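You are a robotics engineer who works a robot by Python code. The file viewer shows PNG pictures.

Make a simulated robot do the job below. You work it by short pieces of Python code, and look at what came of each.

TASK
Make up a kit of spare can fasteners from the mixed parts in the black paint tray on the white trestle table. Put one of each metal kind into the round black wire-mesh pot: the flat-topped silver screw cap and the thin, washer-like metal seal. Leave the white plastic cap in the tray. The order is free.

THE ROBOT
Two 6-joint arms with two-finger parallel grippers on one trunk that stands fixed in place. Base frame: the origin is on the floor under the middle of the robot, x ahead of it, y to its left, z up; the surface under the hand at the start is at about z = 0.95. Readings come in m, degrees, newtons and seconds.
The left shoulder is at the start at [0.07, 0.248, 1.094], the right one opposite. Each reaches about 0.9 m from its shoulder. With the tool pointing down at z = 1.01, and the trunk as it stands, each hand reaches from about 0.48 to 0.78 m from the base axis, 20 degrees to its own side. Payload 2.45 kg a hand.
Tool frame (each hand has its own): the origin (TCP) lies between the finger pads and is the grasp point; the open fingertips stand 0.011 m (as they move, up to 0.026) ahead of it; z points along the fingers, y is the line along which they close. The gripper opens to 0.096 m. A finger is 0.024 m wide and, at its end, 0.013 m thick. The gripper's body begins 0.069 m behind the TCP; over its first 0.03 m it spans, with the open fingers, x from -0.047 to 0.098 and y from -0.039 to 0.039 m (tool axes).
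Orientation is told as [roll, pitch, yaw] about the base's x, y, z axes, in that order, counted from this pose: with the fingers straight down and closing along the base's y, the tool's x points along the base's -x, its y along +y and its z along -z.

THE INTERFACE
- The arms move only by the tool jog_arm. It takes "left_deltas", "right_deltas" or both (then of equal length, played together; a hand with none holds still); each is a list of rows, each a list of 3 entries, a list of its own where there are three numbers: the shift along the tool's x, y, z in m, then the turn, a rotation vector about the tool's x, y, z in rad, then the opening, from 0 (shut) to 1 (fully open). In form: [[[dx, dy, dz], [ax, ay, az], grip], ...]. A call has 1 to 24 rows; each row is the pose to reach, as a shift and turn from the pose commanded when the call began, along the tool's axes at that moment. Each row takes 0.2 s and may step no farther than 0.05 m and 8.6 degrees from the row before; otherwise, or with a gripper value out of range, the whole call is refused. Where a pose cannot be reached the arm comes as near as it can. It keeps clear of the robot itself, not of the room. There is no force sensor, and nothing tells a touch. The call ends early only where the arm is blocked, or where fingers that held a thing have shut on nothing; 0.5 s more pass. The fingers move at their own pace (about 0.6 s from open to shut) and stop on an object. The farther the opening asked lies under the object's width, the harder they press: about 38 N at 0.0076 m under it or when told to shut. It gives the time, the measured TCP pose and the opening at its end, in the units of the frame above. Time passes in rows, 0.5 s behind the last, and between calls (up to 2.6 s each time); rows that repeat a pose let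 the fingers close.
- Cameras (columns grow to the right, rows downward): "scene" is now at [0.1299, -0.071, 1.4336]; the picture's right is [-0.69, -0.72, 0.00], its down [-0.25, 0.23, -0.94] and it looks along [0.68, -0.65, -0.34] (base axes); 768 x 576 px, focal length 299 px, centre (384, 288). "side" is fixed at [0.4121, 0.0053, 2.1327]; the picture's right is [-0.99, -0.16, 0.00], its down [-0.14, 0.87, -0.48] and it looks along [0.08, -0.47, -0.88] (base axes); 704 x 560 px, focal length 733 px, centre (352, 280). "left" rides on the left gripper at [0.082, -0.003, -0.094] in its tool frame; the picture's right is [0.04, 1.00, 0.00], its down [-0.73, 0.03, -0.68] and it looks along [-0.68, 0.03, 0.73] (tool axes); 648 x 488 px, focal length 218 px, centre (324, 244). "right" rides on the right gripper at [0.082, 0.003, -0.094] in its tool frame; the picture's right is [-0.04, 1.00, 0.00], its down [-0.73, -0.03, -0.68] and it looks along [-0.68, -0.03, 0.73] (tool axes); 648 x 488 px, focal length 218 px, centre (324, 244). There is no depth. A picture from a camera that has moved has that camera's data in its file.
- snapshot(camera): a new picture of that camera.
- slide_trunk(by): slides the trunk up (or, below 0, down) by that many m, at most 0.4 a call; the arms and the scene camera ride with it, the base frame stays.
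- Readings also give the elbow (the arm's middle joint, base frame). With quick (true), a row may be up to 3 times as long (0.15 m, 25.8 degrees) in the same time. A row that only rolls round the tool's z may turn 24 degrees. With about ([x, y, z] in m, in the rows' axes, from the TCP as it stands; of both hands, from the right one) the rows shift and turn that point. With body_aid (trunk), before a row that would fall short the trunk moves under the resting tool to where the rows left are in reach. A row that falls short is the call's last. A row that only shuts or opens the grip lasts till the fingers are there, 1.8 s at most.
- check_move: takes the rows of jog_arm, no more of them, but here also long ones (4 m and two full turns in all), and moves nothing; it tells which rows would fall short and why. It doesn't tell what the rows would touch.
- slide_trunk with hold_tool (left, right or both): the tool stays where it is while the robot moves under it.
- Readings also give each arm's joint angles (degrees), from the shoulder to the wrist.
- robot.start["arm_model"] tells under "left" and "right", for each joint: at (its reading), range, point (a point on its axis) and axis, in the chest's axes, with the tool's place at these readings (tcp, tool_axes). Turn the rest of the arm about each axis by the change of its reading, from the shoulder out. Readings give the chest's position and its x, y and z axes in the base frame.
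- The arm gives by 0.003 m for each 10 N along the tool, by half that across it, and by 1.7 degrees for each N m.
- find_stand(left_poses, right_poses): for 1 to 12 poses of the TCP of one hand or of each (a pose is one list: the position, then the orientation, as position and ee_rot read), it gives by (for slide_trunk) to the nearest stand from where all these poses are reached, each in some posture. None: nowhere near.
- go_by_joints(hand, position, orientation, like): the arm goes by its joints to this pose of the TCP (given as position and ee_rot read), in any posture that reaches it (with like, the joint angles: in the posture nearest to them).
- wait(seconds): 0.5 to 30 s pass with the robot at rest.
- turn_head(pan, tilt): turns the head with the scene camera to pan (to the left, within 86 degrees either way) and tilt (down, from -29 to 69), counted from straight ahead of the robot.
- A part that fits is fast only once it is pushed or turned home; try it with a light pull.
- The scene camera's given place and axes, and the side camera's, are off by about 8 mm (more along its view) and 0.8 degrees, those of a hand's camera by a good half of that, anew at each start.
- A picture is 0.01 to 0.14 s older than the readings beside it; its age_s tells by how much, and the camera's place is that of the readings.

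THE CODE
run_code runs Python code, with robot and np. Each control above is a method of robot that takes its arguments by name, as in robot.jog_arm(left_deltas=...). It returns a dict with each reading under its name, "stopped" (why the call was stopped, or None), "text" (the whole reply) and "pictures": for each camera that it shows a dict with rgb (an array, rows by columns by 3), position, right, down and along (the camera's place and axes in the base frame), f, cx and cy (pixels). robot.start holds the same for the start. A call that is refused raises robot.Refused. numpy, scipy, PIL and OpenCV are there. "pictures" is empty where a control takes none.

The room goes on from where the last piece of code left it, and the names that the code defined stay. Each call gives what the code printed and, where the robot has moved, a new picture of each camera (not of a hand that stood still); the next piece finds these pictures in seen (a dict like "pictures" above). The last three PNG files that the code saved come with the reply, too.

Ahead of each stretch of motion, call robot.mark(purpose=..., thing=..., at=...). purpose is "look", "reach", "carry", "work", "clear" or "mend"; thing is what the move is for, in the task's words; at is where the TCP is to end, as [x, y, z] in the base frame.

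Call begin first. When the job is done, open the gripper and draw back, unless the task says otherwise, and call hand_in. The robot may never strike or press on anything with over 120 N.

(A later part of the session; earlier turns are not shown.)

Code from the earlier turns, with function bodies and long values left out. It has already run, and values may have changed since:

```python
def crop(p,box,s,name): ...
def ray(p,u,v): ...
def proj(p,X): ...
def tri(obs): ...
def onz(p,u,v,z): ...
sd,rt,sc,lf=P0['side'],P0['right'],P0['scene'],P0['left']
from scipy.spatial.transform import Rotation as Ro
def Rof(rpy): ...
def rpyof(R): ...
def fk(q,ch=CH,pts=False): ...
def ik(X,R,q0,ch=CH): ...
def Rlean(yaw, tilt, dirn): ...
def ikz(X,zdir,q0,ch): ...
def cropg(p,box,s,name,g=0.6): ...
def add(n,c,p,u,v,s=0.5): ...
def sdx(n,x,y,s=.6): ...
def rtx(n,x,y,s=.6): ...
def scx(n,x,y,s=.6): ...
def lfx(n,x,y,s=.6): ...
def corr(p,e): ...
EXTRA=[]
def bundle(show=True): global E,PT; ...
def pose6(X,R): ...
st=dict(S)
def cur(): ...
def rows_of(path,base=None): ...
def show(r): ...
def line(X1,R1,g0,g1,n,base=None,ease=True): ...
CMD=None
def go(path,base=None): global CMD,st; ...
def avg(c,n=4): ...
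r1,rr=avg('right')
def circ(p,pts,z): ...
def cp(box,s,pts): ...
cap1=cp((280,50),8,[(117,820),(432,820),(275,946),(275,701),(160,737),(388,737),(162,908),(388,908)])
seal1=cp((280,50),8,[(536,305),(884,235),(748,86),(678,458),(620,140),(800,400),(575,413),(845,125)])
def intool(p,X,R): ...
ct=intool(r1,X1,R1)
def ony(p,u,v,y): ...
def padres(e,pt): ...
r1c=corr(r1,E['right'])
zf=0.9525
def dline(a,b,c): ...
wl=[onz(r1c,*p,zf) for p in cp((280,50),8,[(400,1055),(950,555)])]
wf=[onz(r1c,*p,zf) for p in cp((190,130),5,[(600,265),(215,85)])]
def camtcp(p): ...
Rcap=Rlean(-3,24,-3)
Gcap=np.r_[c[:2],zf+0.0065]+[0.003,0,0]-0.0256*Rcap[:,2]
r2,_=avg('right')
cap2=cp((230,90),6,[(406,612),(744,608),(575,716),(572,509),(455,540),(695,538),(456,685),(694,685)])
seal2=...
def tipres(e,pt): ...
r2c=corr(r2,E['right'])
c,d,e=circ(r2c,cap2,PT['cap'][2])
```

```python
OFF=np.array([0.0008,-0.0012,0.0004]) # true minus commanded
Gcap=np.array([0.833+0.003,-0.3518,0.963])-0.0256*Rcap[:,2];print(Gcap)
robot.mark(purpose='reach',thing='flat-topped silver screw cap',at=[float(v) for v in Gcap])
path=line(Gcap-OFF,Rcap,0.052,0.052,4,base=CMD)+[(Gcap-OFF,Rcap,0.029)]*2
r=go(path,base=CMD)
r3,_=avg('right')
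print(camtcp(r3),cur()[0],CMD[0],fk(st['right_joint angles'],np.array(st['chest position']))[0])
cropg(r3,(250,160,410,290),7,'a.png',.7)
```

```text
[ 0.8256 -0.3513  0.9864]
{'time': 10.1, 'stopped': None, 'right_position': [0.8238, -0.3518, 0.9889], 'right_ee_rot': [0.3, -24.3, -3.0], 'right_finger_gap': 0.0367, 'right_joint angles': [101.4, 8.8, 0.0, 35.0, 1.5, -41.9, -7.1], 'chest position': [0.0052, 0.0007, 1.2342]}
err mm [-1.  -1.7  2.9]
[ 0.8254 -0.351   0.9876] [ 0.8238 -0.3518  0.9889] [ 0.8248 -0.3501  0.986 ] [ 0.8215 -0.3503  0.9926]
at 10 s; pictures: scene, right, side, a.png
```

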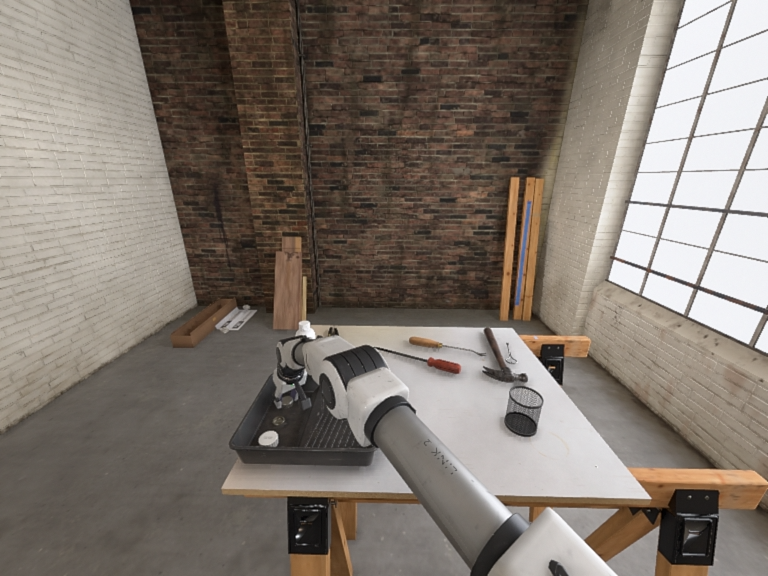

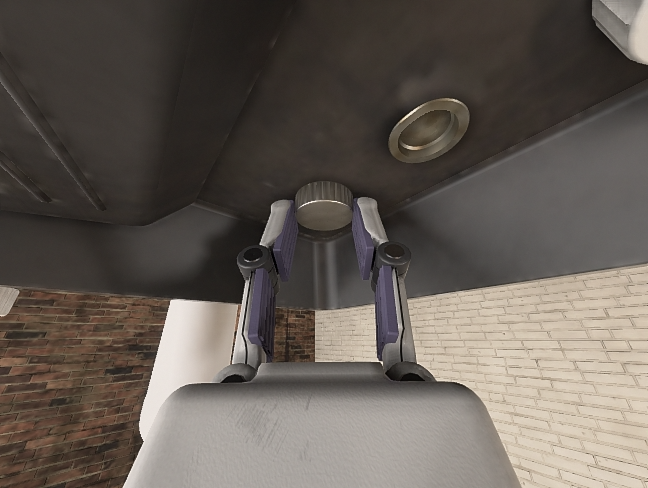

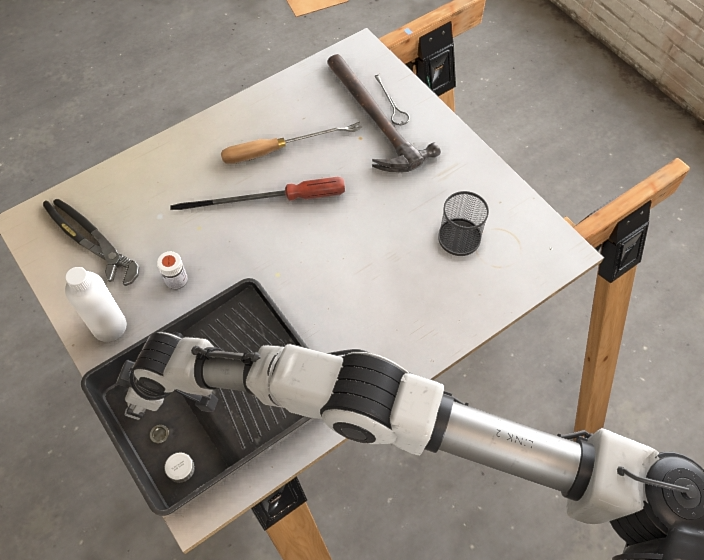

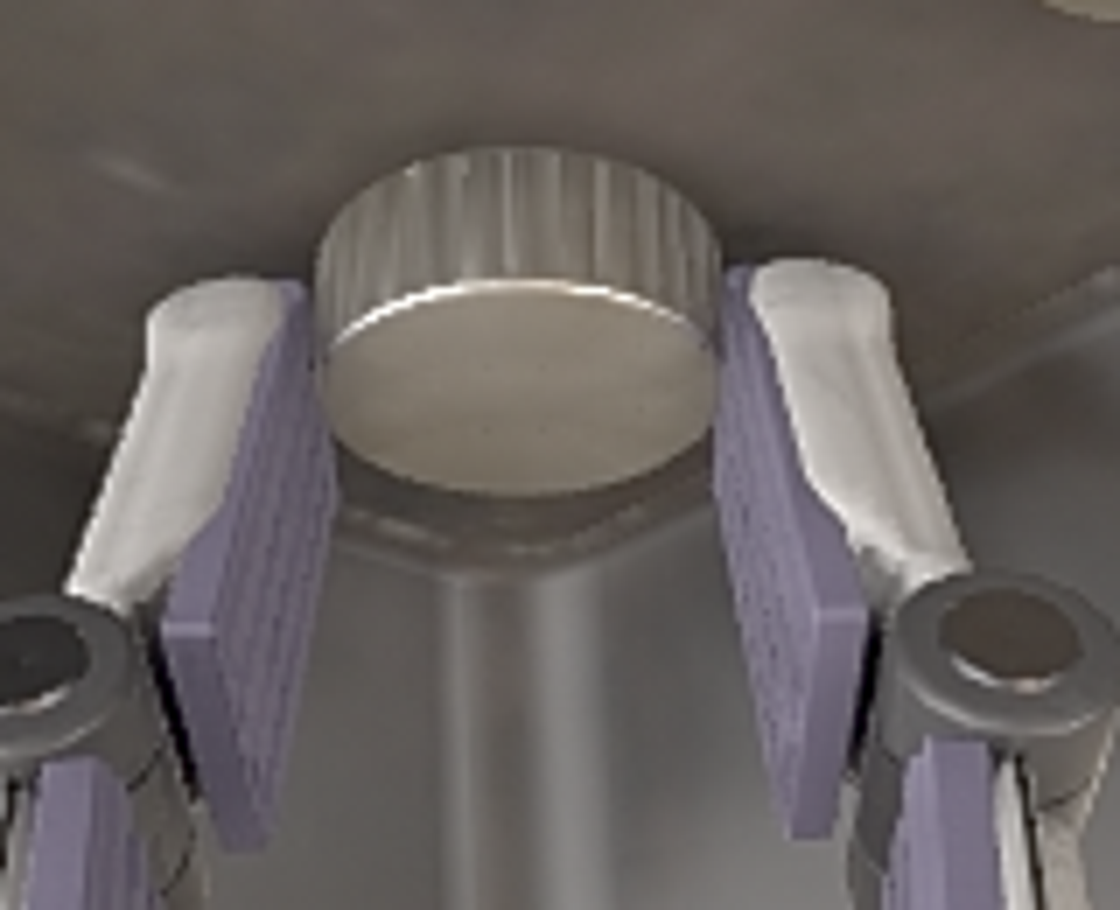

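```python
from scipy.interpolate import CubicSpline,PchipInterpolator
def spline(W,Rs,gs,n):
    W=np.array(W);d=np.r_[0,np.cumsum(np.linalg.norm(np.diff(W,axis=0),axis=1))];d/=d[-1]
    cs=PchipInterpolator(d,W);rv=PchipInterpolator(d,np.array([rpyof(R) for R in Rs]));out=[]
    for i in range(1,n+1):
        t=i/n;s=0.45*t+0.55*(3*t*t-2*t**3);s=min(s,1)
        out.append((cs(s),Rof(rv(s)),float(np.interp(s,d,gs))))
    return out
def audit(path,base=None):
    q=np.array(st['right_joint angles']);ch=np.array(st['chest position'])+[.004,0,-.004];Xp,Rp_=base or CMD
    for X,R,g in path:
        q,e=ik(X,R,q,ch);print(X.round(3),rpyof(R).round(0),q.round(0),round(e,4),'step',round(np.linalg.norm(X-Xp),3),round(np.degrees(Ro.from_matrix(Rp_.T@R).magnitude()),1));Xp,Rp_=X,R
Rpot=Rlean(-30,17,150)
POT=PT['potrim'].copy()
Apot=np.r_[POT[:2],1.083]-0.0256*Rpot[:,2]+[0.003,-0.002,0]
path=spline([CMD[0],CMD[0]+[-0.022,0,0.07],[0.72,-0.44,1.118],[0.54,-0.64,1.128],Apot-OFF],[CMD[1],Rof([0,-23,-4]),Rof([0,-11,-11]),Rof([0,4,-22]),Rpot],[.029]*5,20)
audit(path);print(robot.check_move(right_deltas=rows_of(path,CMD))['text'])
```

```text
[ 0.821 -0.35   1.007] [  0. -24.  -3.] [105.   9.   0.  38.   0. -42.  -6.] 0.0 step 0.022 0.1
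[ 0.813 -0.35   1.032] [ -0. -24.  -3.] [109.   9.   0.  43.  -1. -42.  -5.] 0.0 step 0.026 0.5
[ 0.803 -0.35   1.055] [ -0. -23.  -4.] [113.   9.   0.  47.  -2. -42.  -4.] 0.0 step 0.026 0.8
[ 0.787 -0.359  1.076] [  0. -21.  -5.] [117.  10.   0.  51.  -4. -44.  -2.] 0.0 step 0.028 2.1
[ 0.765 -0.384  1.097] [  0. -18.  -7.] [120.  13.   0.  53.  -6. -49.  -1.] 0.0 step 0.039 4.1
[ 0.738 -0.418  1.113] [  0. -13. -10.] [123.  16.   0.  53.  -9. -55.  -1.] 0.0 step 0.046 4.9
[ 0.711 -0.45   1.119] [  0. -10. -12.] [125.  20.   0.  55. -12. -59.  -0.] 0.0 step 0.042 4.0
[ 0.683 -0.482  1.122] [  0.  -7. -14.] [127.  24.   0.  57. -15. -61.   0.] 0.0 step 0.043 3.4
[ 0.654 -0.517  1.124] [ -0.  -5. -16.] [129.  28.   0.  59. -19. -64.   0.] 0.0 step 0.045 3.2
[ 0.624 -0.553  1.126] [  0.  -2. -17.] [132.  33.   0.  59. -23. -67.   0.] 0.0 step 0.047 3.1
[ 0.593 -0.588  1.127] [ -0.   0. -19.] [134.  37.   0.  59. -26. -70.  -0.] 0.0 step 0.047 3.0
[ 0.562 -0.62   1.128] [ -0.   2. -21.] [136.  42.   0.  59. -30. -74.  -1.] 0.0 step 0.045 2.9
[ 0.529 -0.649  1.128] [ -0.   5. -23.] [138.  46.   0.  58. -34. -77.  -1.] 0.0 step 0.043 2.9
[ 0.497 -0.675  1.127] [ -0.   7. -24.] [140.  50.   0.  58. -38. -81.  -1.] 0.0 step 0.041 2.8
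[ 0.465 -0.698  1.124] [ -0.   9. -25.] [143.  55.   0.  57. -42. -84.  -2.] 0.0 step 0.04 2.6
[ 0.434 -0.718  1.121] [ -0.  11. -27.] [145.  58.   0.  56. -47. -88.  -2.] 0.0 step 0.037 2.4
[ 0.406 -0.736  1.117] [ -0.  13. -28.] [148.  62.   0.  55. -51. -91.  -3.] 0.0 step 0.034 2.1
[ 0.381 -0.751  1.113] [ -0.  15. -29.] [151.  65.   0.  54. -55. -94.  -4.] 0.0 step 0.03 1.8
[ 0.359 -0.763  1.11 ] [ -0.  16. -29.] [153.  68.   0.  53. -58. -97.  -5.] 0.0 step 0.025 1.5
[ 0.342 -0.772  1.107] [ -0.  17. -30.] [156.  70.   0.  53. -61. -99.  -5.] 0.0 step 0.02 1.2
every row is in reach
at 10 s; pictures: scene, side
```

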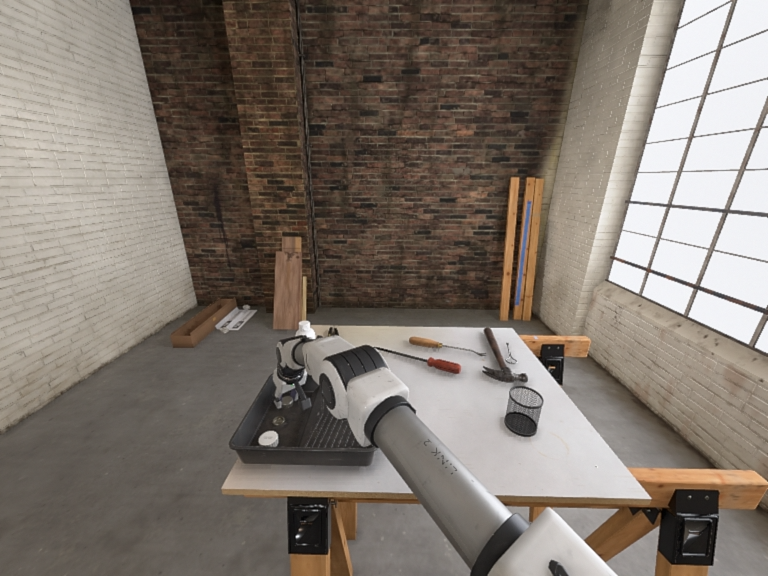

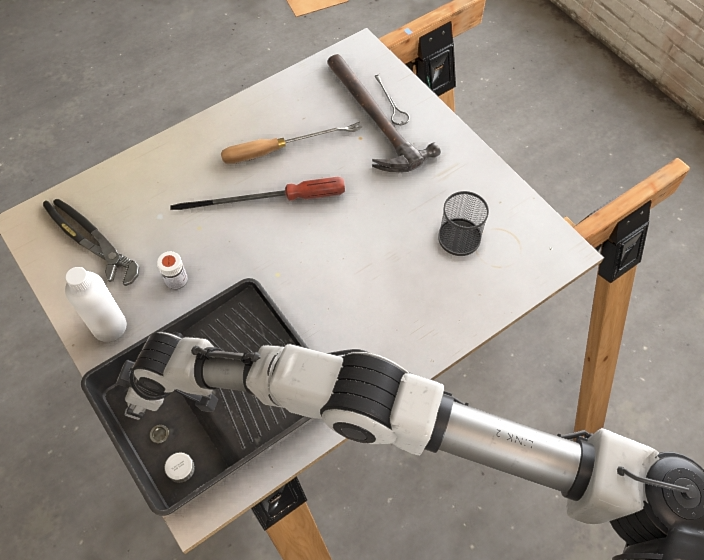

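```python
robot.mark(purpose='carry',thing='flat-topped silver screw cap',at=[float(v) for v in Apot+[0,0,-0.055]])
r=go(path,base=CMD)
r4,_=avg('right');s4,_=avg('scene');d4,_=avg('side')
print(camtcp(r4),cur()[0],CMD[0],fk(st['right_joint angles'],np.array(st['chest position']))[0])
cropg(r4,(240,110,410,280),7,'a.png',.9)
cropg(d4,(390,130,530,280),7,'b.png',.9)
```

```text
{'time': 15.2, 'stopped': None, 'right_position': [0.34, -0.7731, 1.1067], 'right_ee_rot': [0.3, 16.8, -29.8], 'right_finger_gap': 0.0367, 'right_joint angles': [156.8, 70.7, 0.0, 53.6, -62.2, -98.7, -4.5], 'chest position': [0.0029, -0.0021, 1.2345]}
err mm [-1.8 -1.4 -0.4]
[ 0.3429 -0.7733  1.1082] [ 0.34   -0.7731  1.1067] [ 0.3418 -0.7717  1.1071] [ 0.3361 -0.7727  1.1109]
at 15 s; pictures: scene, right, side, a.png, b.png
```

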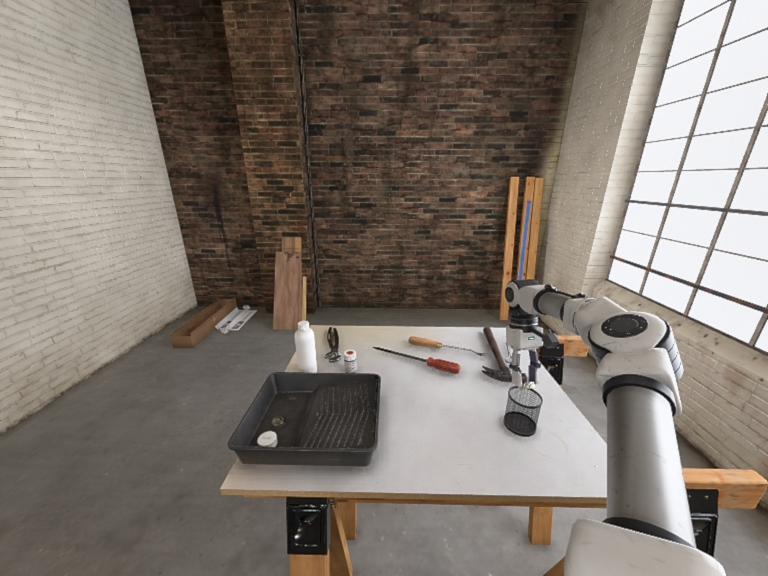

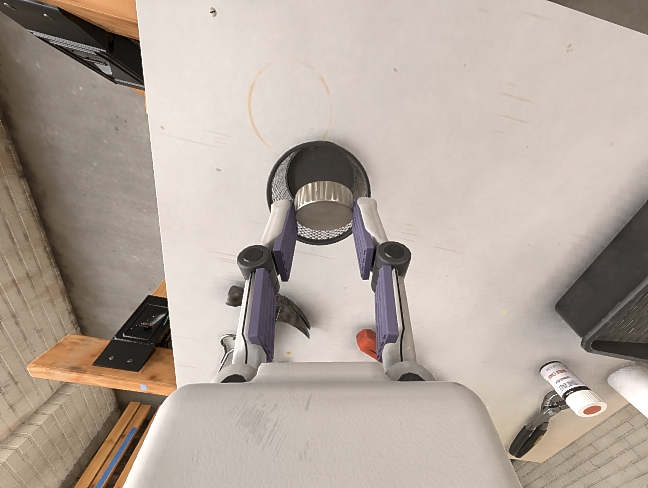

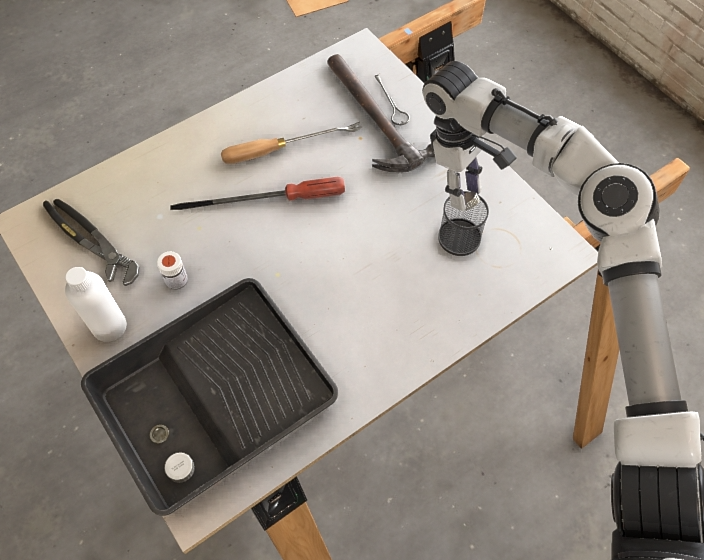

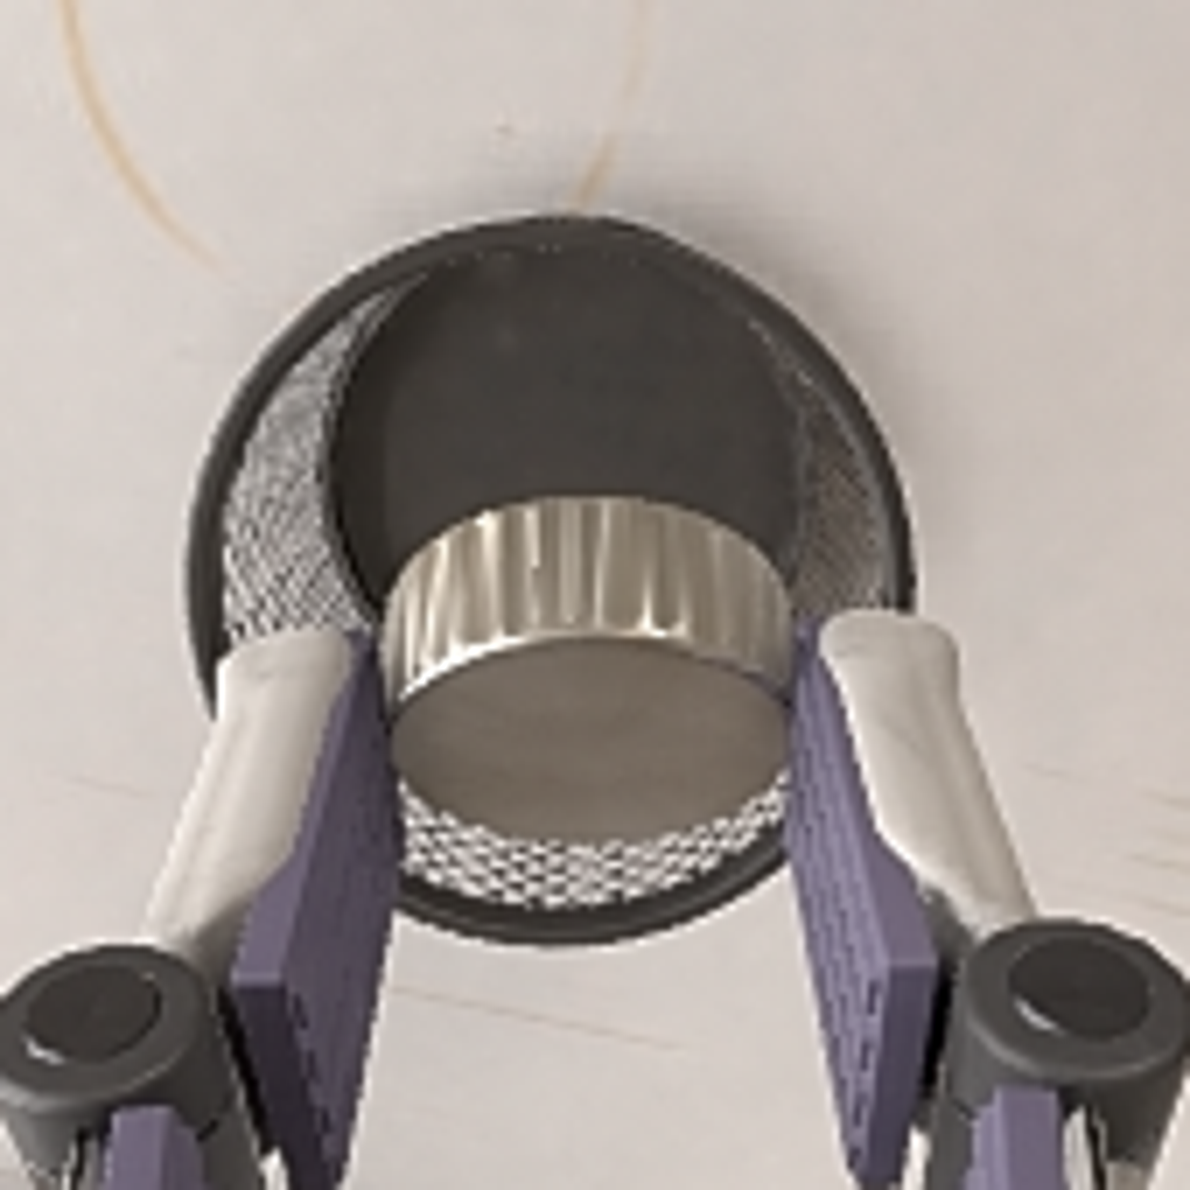

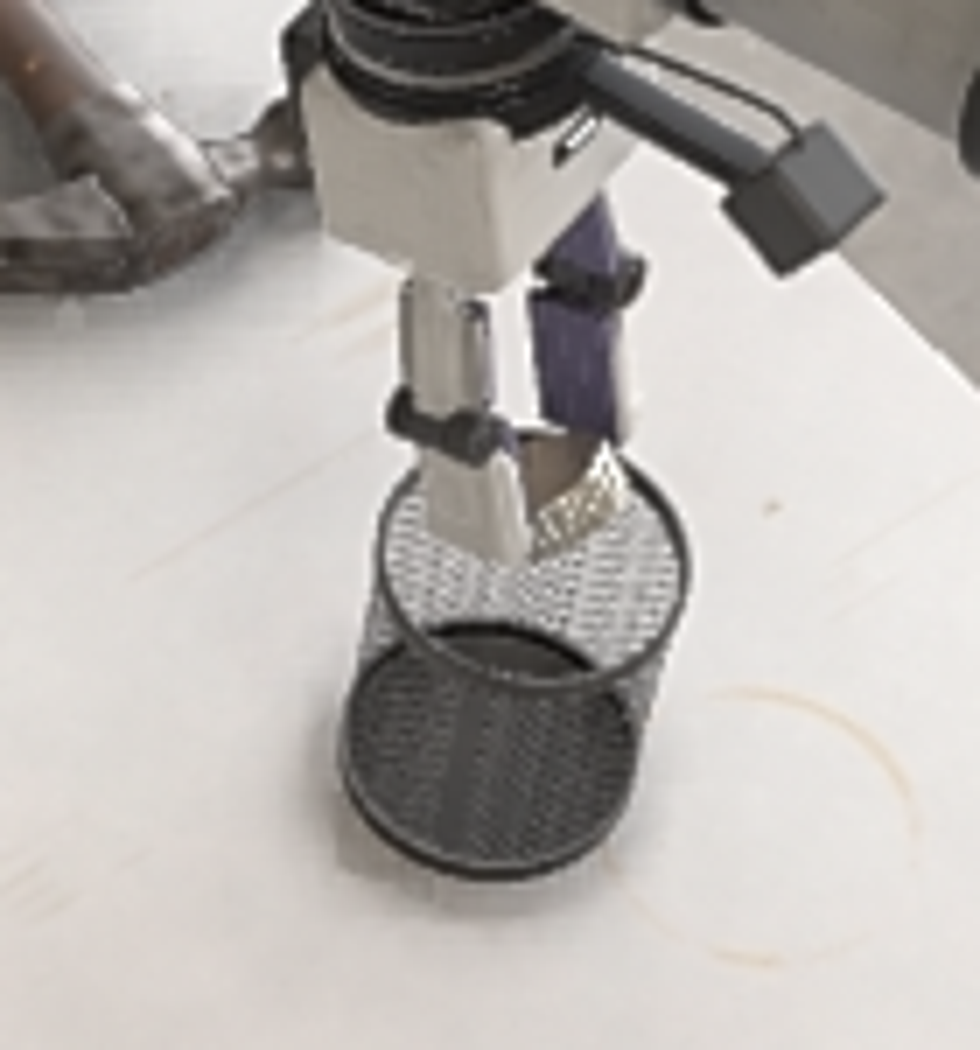

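```python
r4c=corr(r4,E['right'])
rimo=cp((240,110),7,[(186,590),(916,580),(555,213),(562,946),(290,322),(805,322),(400,911),(770,880),(210,705)])
rimi=cp((240,110),7,[(222,590),(884,580),(553,247),(562,908),(320,342),(780,350),(410,872),(770,830)])
for z in (1.037,1.043,1.049): print(circ(r4c,rimo,z),circ(r4c,rimi,z))
c,d,e=circ(r4c,rimo,1.043);add('potrim','right',r4,*proj(r4c,c),.8)
add('dot','right',r4,218.5,170.3,.7);add('dot','side',sd,410+812/9,170+292/9,.5)
add('pill','right',r4,592.5,410,1.2)
EXTRA.append(lambda e,pt:(pt['dot'][2]-pt['tc'][2])/0.002)
bundle()
r4c=corr(r4,E['right']);sdc=corr(sd,E['side'])
print('side outer',circ(sdc,cp((410,170),9,[(303,345),(711,378),(490,190),(525,532),(360,240),(655,250),(365,475),(660,485)]),PT['potrim'][2]))
print(circ(r4c,rimo,PT['potrim'][2]),circ(r4c,rimi,PT['potrim'][2]))
# finger outline in tool frame
ctc=corr(ct,E['right'])
def onx(p,u,v,x):
    o,d=ray(p,u,v);return o+d*(x-o[0])/d[0]
for pt in cp((240,110),7,[(218,680),(958,660),(145,935),(1035,920)]): print(onx(ctc,*pt,0.009))
for pt in ((237,260),(411,256)): print('knuckle',onx(ctc,*pt,0.012))
```

```text
(array([ 0.3355, -0.7734,  1.037 ]), np.float64(0.086427564877906), np.float64(0.00018093604616900363)) (array([ 0.3346, -0.7727,  1.037 ]), np.float64(0.0776579355057435), np.float64(0.00023127094841476223))
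(array([ 0.3343, -0.7724,  1.043 ]), np.float64(0.08352666885585884), np.float64(0.00017486302239106877)) (array([ 0.3334, -0.7718,  1.043 ]), np.float64(0.0750513875079313), np.float64(0.00022350845996309648))
(array([ 0.3332, -0.7714,  1.049 ]), np.float64(0.08062577283385473), np.float64(0.00016878999861309743)) (array([ 0.3323, -0.7708,  1.049 ]), np.float64(0.07244483951014596), np.float64(0.00021574597151146753))
side [-3.3 -1.2 -1.7] [ 0.58 -0.03 -0.3 ]
scene [-1.9 -0.2  1. ] [-0.03 -0.04 -0.06]
right [ 2.  -2.4  6. ] [ 0.04 -0.29 -0.09]
left [-1.8  1.3 -3.2] [-0.06 -0.2  -0.07]
blob [ 0.7108 -0.3817  0.9831] [3.2 2.  4. ] res [0.0, 0.0]
cap [ 0.8329 -0.3521  0.9695] [1.5 0.3 1.5] res [0.5, 0.5, 0.2, 0.1, 0.6, 0.5]
dot [ 0.2623 -0.8689  0.9501] [1.2 1.6 2.8] res [0.4, 0.4]
f2 [ 0.8263 -0.434   0.9576] [2.  1.6 2.3] res [0.5, 0.9, 0.4, 0.7]
fc [ 0.8977 -0.3569  0.9572] [2.5 1.1 2.2] res [0.3, 0.9, 1.0, 1.9, 0.9]
pill [ 0.8419 -0.5947  1.0188] [1.4 1.2 1.4] res [0.2, 0.1, 0.8, 1.4, 1.1]
potbase [ 0.3338 -0.7723  0.9533] [1.1 1.2 2.3] res [0.0, 0.1]
potrim [ 0.334  -0.7724  1.0434] [1.  0.9 2.3] res [0.2, 0.1, 0.3]
r1 [ 0.8148 -0.452   0.9782] [3.  2.6 4.2] res [0.6, 0.7, 0.8, 0.6]
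rib9 [ 0.6161 -0.484   0.9967] [2.5 3.4 5.2] res [0.1, 0.6]
sdtip [ 0.8984 -0.7472  0.9512] [2.6 2.8 2.7] res [0.9, 0.4, 0.5]
seal [ 0.7852 -0.3042  0.9612] [1.2 0.4 1.5] res [0.4, 0.5, 0.3, 0.1, 0.7, 2.2]
spot [ 0.8403 -0.2965  0.9556] [2.2 0.7 2.1] res [0.1, 0.1]
spot2 [ 0.7818 -0.3474  0.9622] [5.7 0.8 8.4] res [0.0, 0.0]
tc [ 0.6989 -0.1335  0.9505] [1.7 1.  2. ] res [1.4, 0.7, 0.3, 0.5, 0.5]
tc2 [ 0.0631 -0.7724  0.9507] [1.6 2.8 2.7] res [0.3, 0.6, 0.4]
tc3 [ 0.5993 -1.3046  0.9505] [2.7 4.9 2.8] res [0.1, 0.1]
white [ 0.7349 -0.2536  0.9759] [2.  0.9 4.2] res [0.0, 0.0]
side outer (array([ 0.3338, -0.7729,  1.0434]), np.float64(0.08214824784568683), np.float64(0.0004468521723524493))
(array([ 0.3342, -0.7724,  1.0434]), np.float64(0.0831222745105498), np.float64(0.00016858742598368625)) (array([ 0.3333, -0.7718,  1.0434]), np.float64(0.07468678958634507), np.float64(0.00021959705091252534))
[ 0.009  -0.0318  0.0252]
[0.009  0.0313 0.0245]
[ 0.009  -0.031  -0.0073]
[ 0.009   0.0309 -0.0083]
knuckle [ 0.012  -0.0377 -0.021 ]
knuckle [ 0.012   0.0375 -0.0212]
at 15 s; pictures: none, as the robot has not moved
```

```python
OFFP=camtcp(r4)-CMD[0]
Dpot=np.array([0.3356,-0.7733,1.049])
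robot.mark(purpose='carry',thing='flat-topped silver screw cap',at=[float(v) for v in Dpot])
path=spline([CMD[0],Dpot-OFFP+[0.004,-0.0023,0.028],Dpot-OFFP],[Rpot]*3,[.029]*3,5)
audit(path)
r=go(path,base=CMD)
r5,_=avg('right');d5,_=avg('side')
print(camtcp(r5),cur()[0],CMD[0])
cropg(r5,(220,140,430,320),6,'a.png',.9)
cropg(d5,(390,130,530,280),7,'b.png',.9)
```

```text
[ 0.341 -0.773  1.098] [ -0.  17. -30.] [155.  71.   0.  53. -61. -98.  -5.] 0.0 step 0.009 0.0
[ 0.34  -0.774  1.085] [ -0.  17. -30.] [154.  71.   0.  54. -61. -96.  -5.] 0.0 step 0.014 0.0
[ 0.338 -0.774  1.07 ] [ -0.  17. -30.] [153.  72.   0.  55. -62. -95.  -4.] 0.0 step 0.015 0.0
[ 0.336 -0.773  1.057] [ -0.  17. -30.] [153.  74.   0.  56. -63. -94.  -4.] 0.0 step 0.014 0.0
[ 0.335 -0.772  1.048] [ -0.  17. -30.] [153.  74.   0.  57. -63. -93.  -3.] 0.0 step 0.009 0.0
{'time': 16.6, 'stopped': None, 'right_position': [0.3328, -0.7729, 1.0474], 'right_ee_rot': [0.3, 16.8, -29.8], 'right_finger_gap': 0.0367, 'right_joint angles': [154.3, 75.1, 0.0, 56.7, -64.3, -93.1, -3.0], 'chest position': [0.0028, -0.0021, 1.2345]}
err mm [-1.8 -1.2 -0.5]
[ 0.3349 -0.7735  1.0462] [ 0.3328 -0.7729  1.0474] [ 0.3346 -0.7717  1.0479]
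at 17 s; pictures: scene, right, side, a.png, b.png
```

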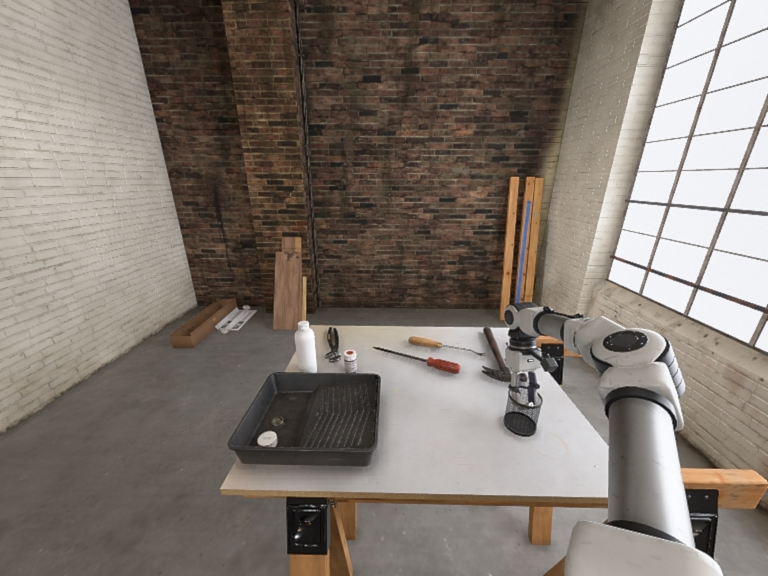

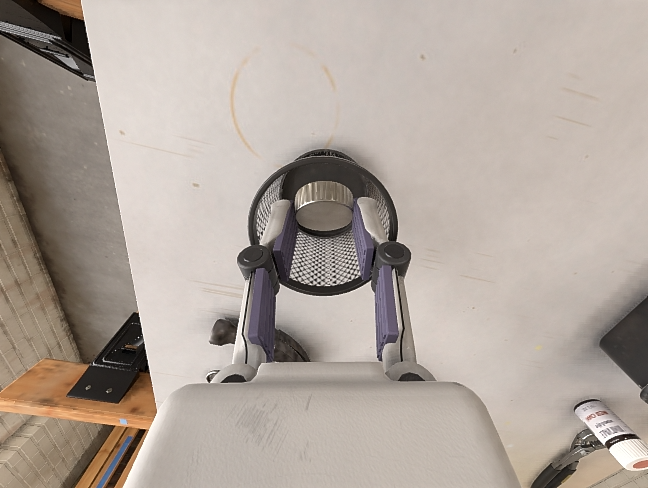

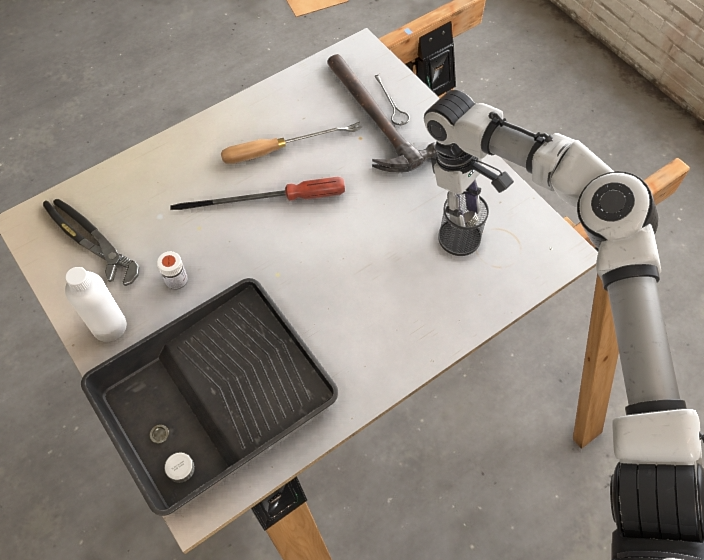

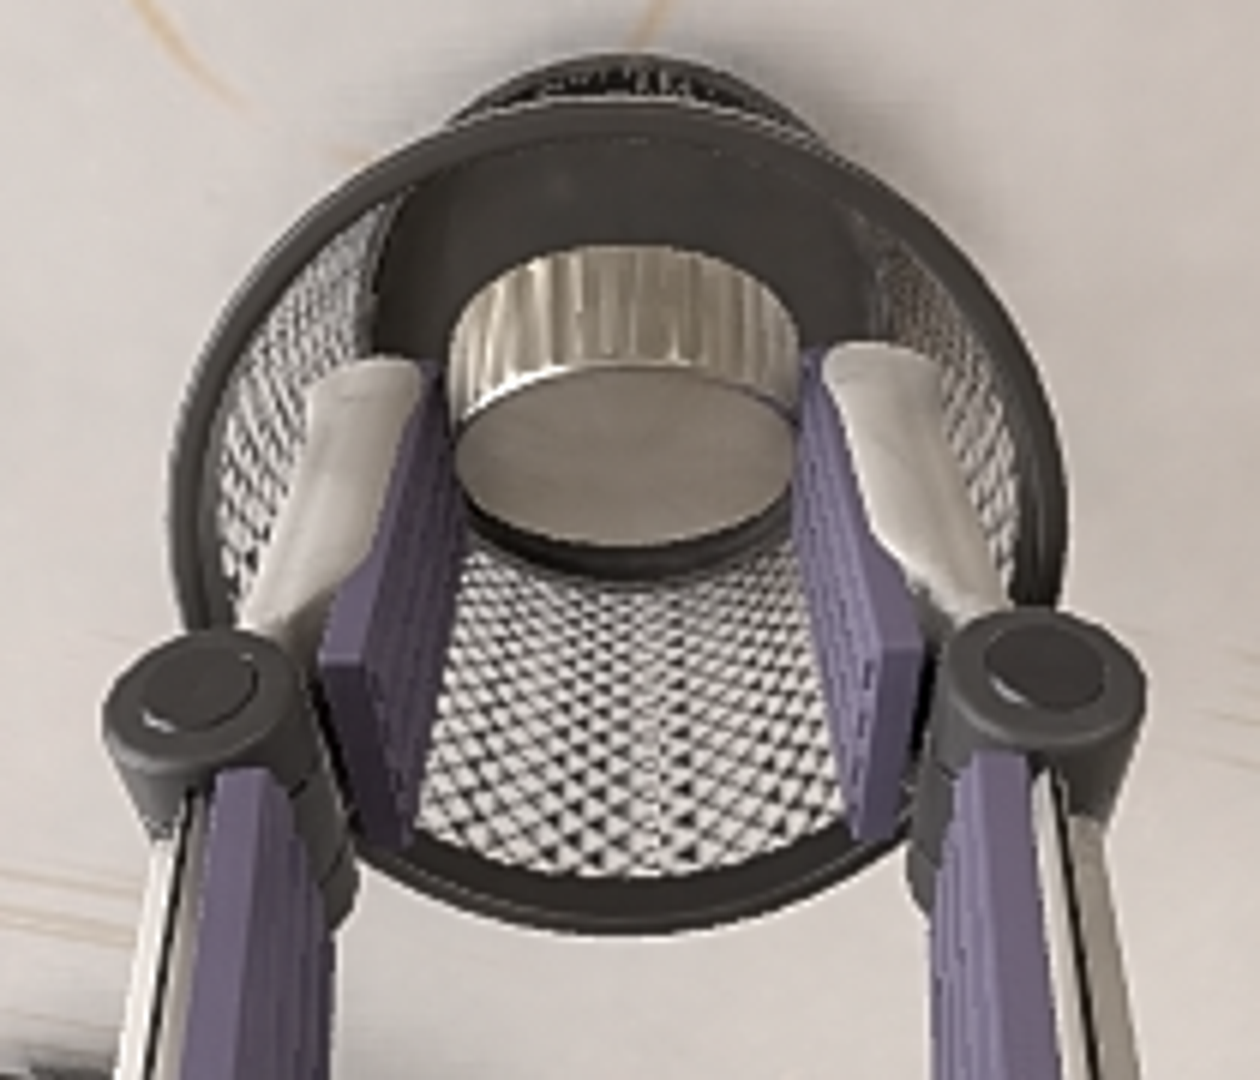

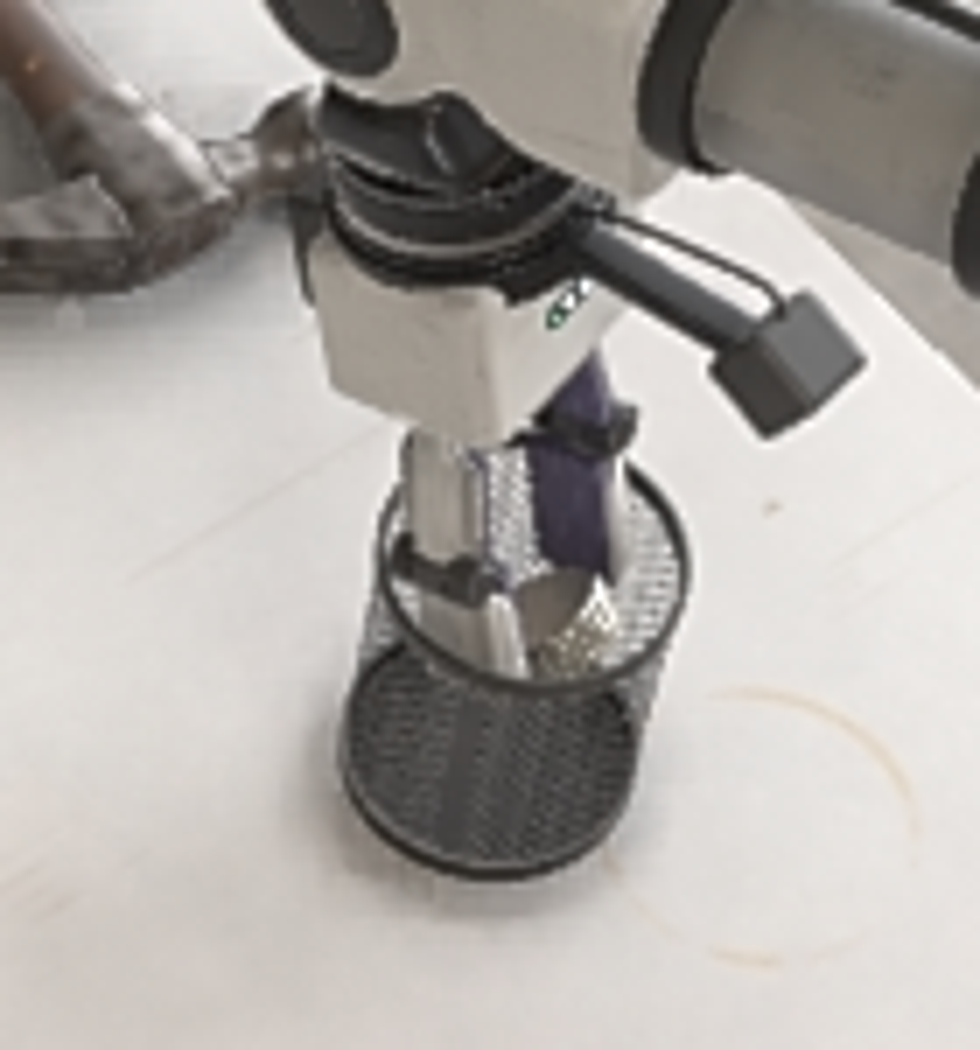

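```python
DCMD=CMD[0].copy()
Up=DCMD+[0.007,-0.003,0.056]
robot.mark(purpose='clear',thing='flat-topped silver screw cap',at=[float(v) for v in Up])
path=[(DCMD,Rpot,0.041)]*2+spline([DCMD,DCMD+[0.003,-0.0017,0.028],Up],[Rpot]*3,[.041]*3,3)
r=go(path,base=CMD)
r6,_=avg('right')
cropg(r6,(240,110,410,280),6,'a.png',.9)
cropg(r3,(375,80,485,180),10,'b.png',.7)
```

```text
{'time': 19.0, 'stopped': None, 'right_position': [0.34, -0.776, 1.103], 'right_ee_rot': [0.3, 16.9, -29.8], 'right_finger_gap': 0.0399, 'right_joint angles': [154.9, 70.4, 0.0, 52.4, -61.0, -98.0, -5.6], 'chest position': [0.003, -0.0022, 1.2345]}
err mm [-1.6 -1.3 -0.9]
at 19 s; pictures: scene, right, side, a.png, b.png
```

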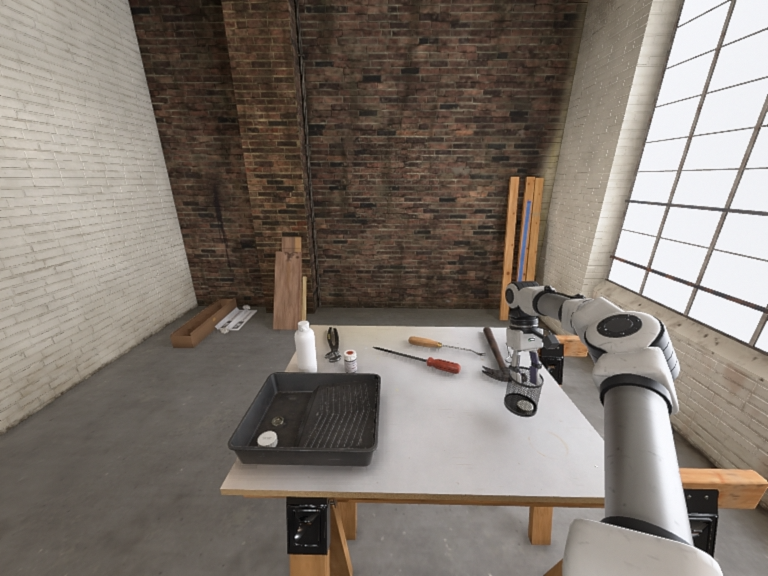

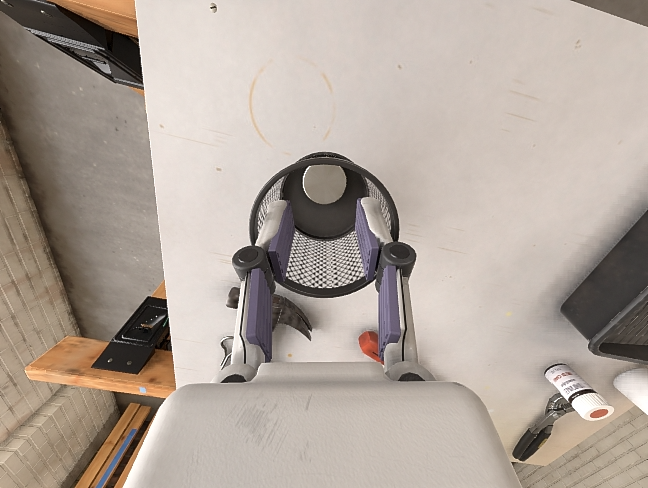

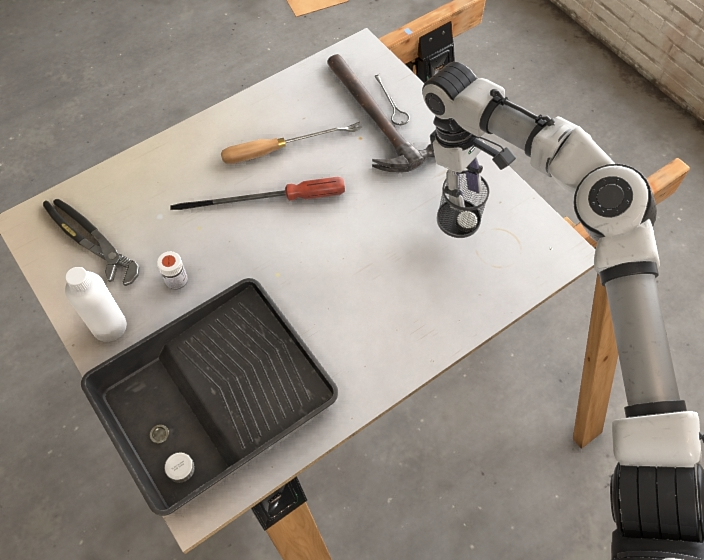

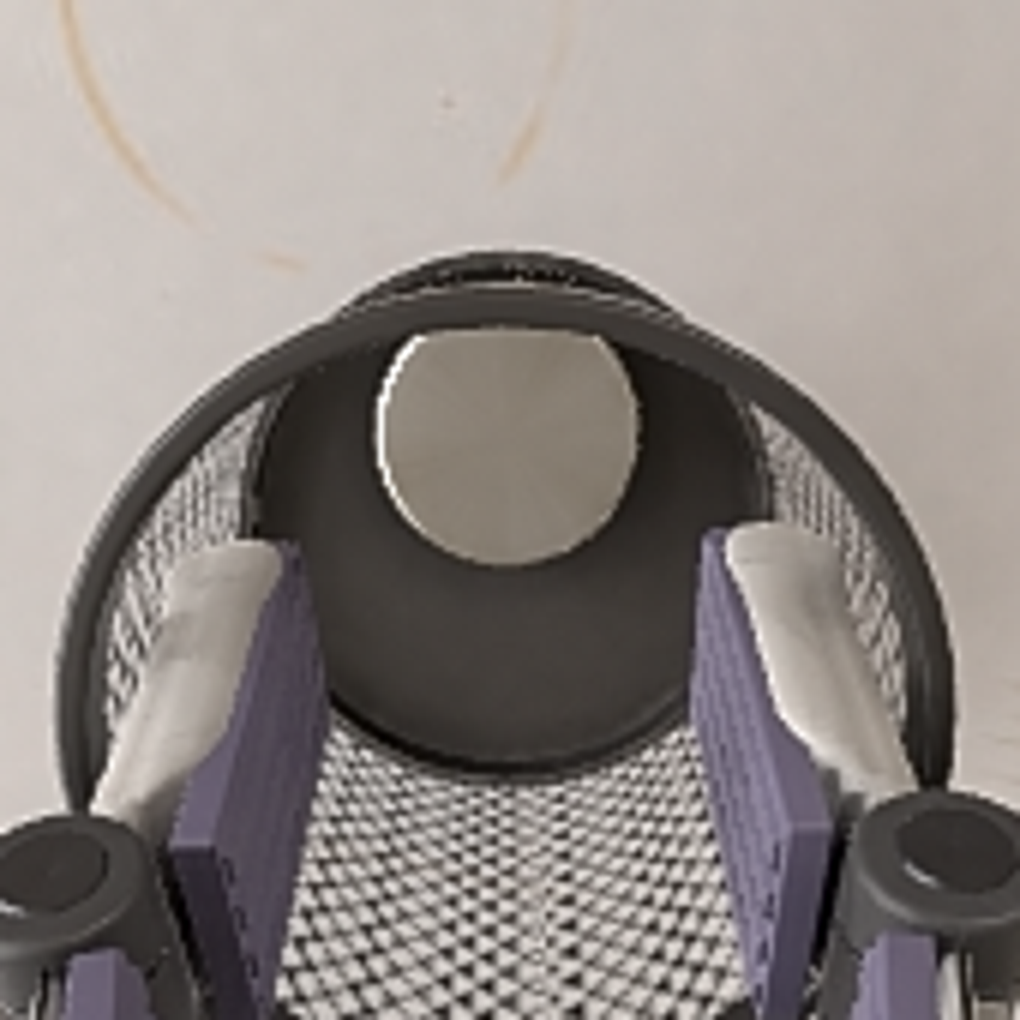

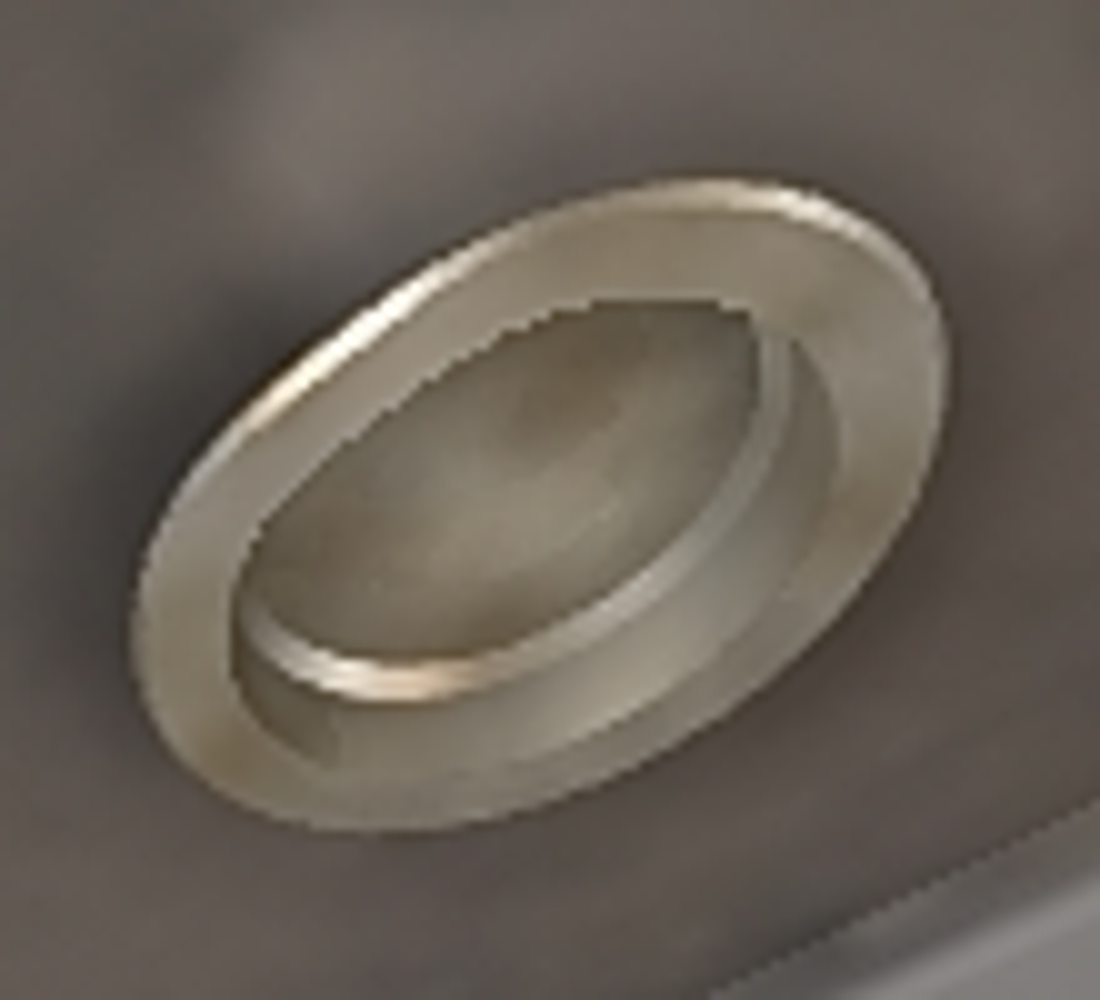

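```python
robot.mark(purpose='mend',thing='round black wire-mesh pot',at=[float(v) for v in DCMD])
path=line(DCMD,Rpot,0.041,0.041,6,base=CMD)+[(DCMD,Rpot,0.041),(DCMD,Rpot,0.026),(DCMD,Rpot,0.026)]
r=go(path,base=CMD)
r7,_=avg('right');d7,_=avg('side')
cropg(r7,(220,140,430,320),5,'a.png',.9)
cropg(d7,(390,130,530,280),7,'b.png',.9)
```

```text
{'time': 21.5, 'stopped': None, 'right_position': [0.3321, -0.7713, 1.0486], 'right_ee_rot': [0.2, 17.1, -29.8], 'right_finger_gap': 0.0256, 'right_joint angles': [153.8, 74.7, 0.0, 56.4, -63.7, -93.1, -3.3], 'chest position': [0.0029, -0.0021, 1.2345]}
err mm [-2.5  0.4  0.7]
at 22 s; pictures: scene, right, side, a.png, b.png
```

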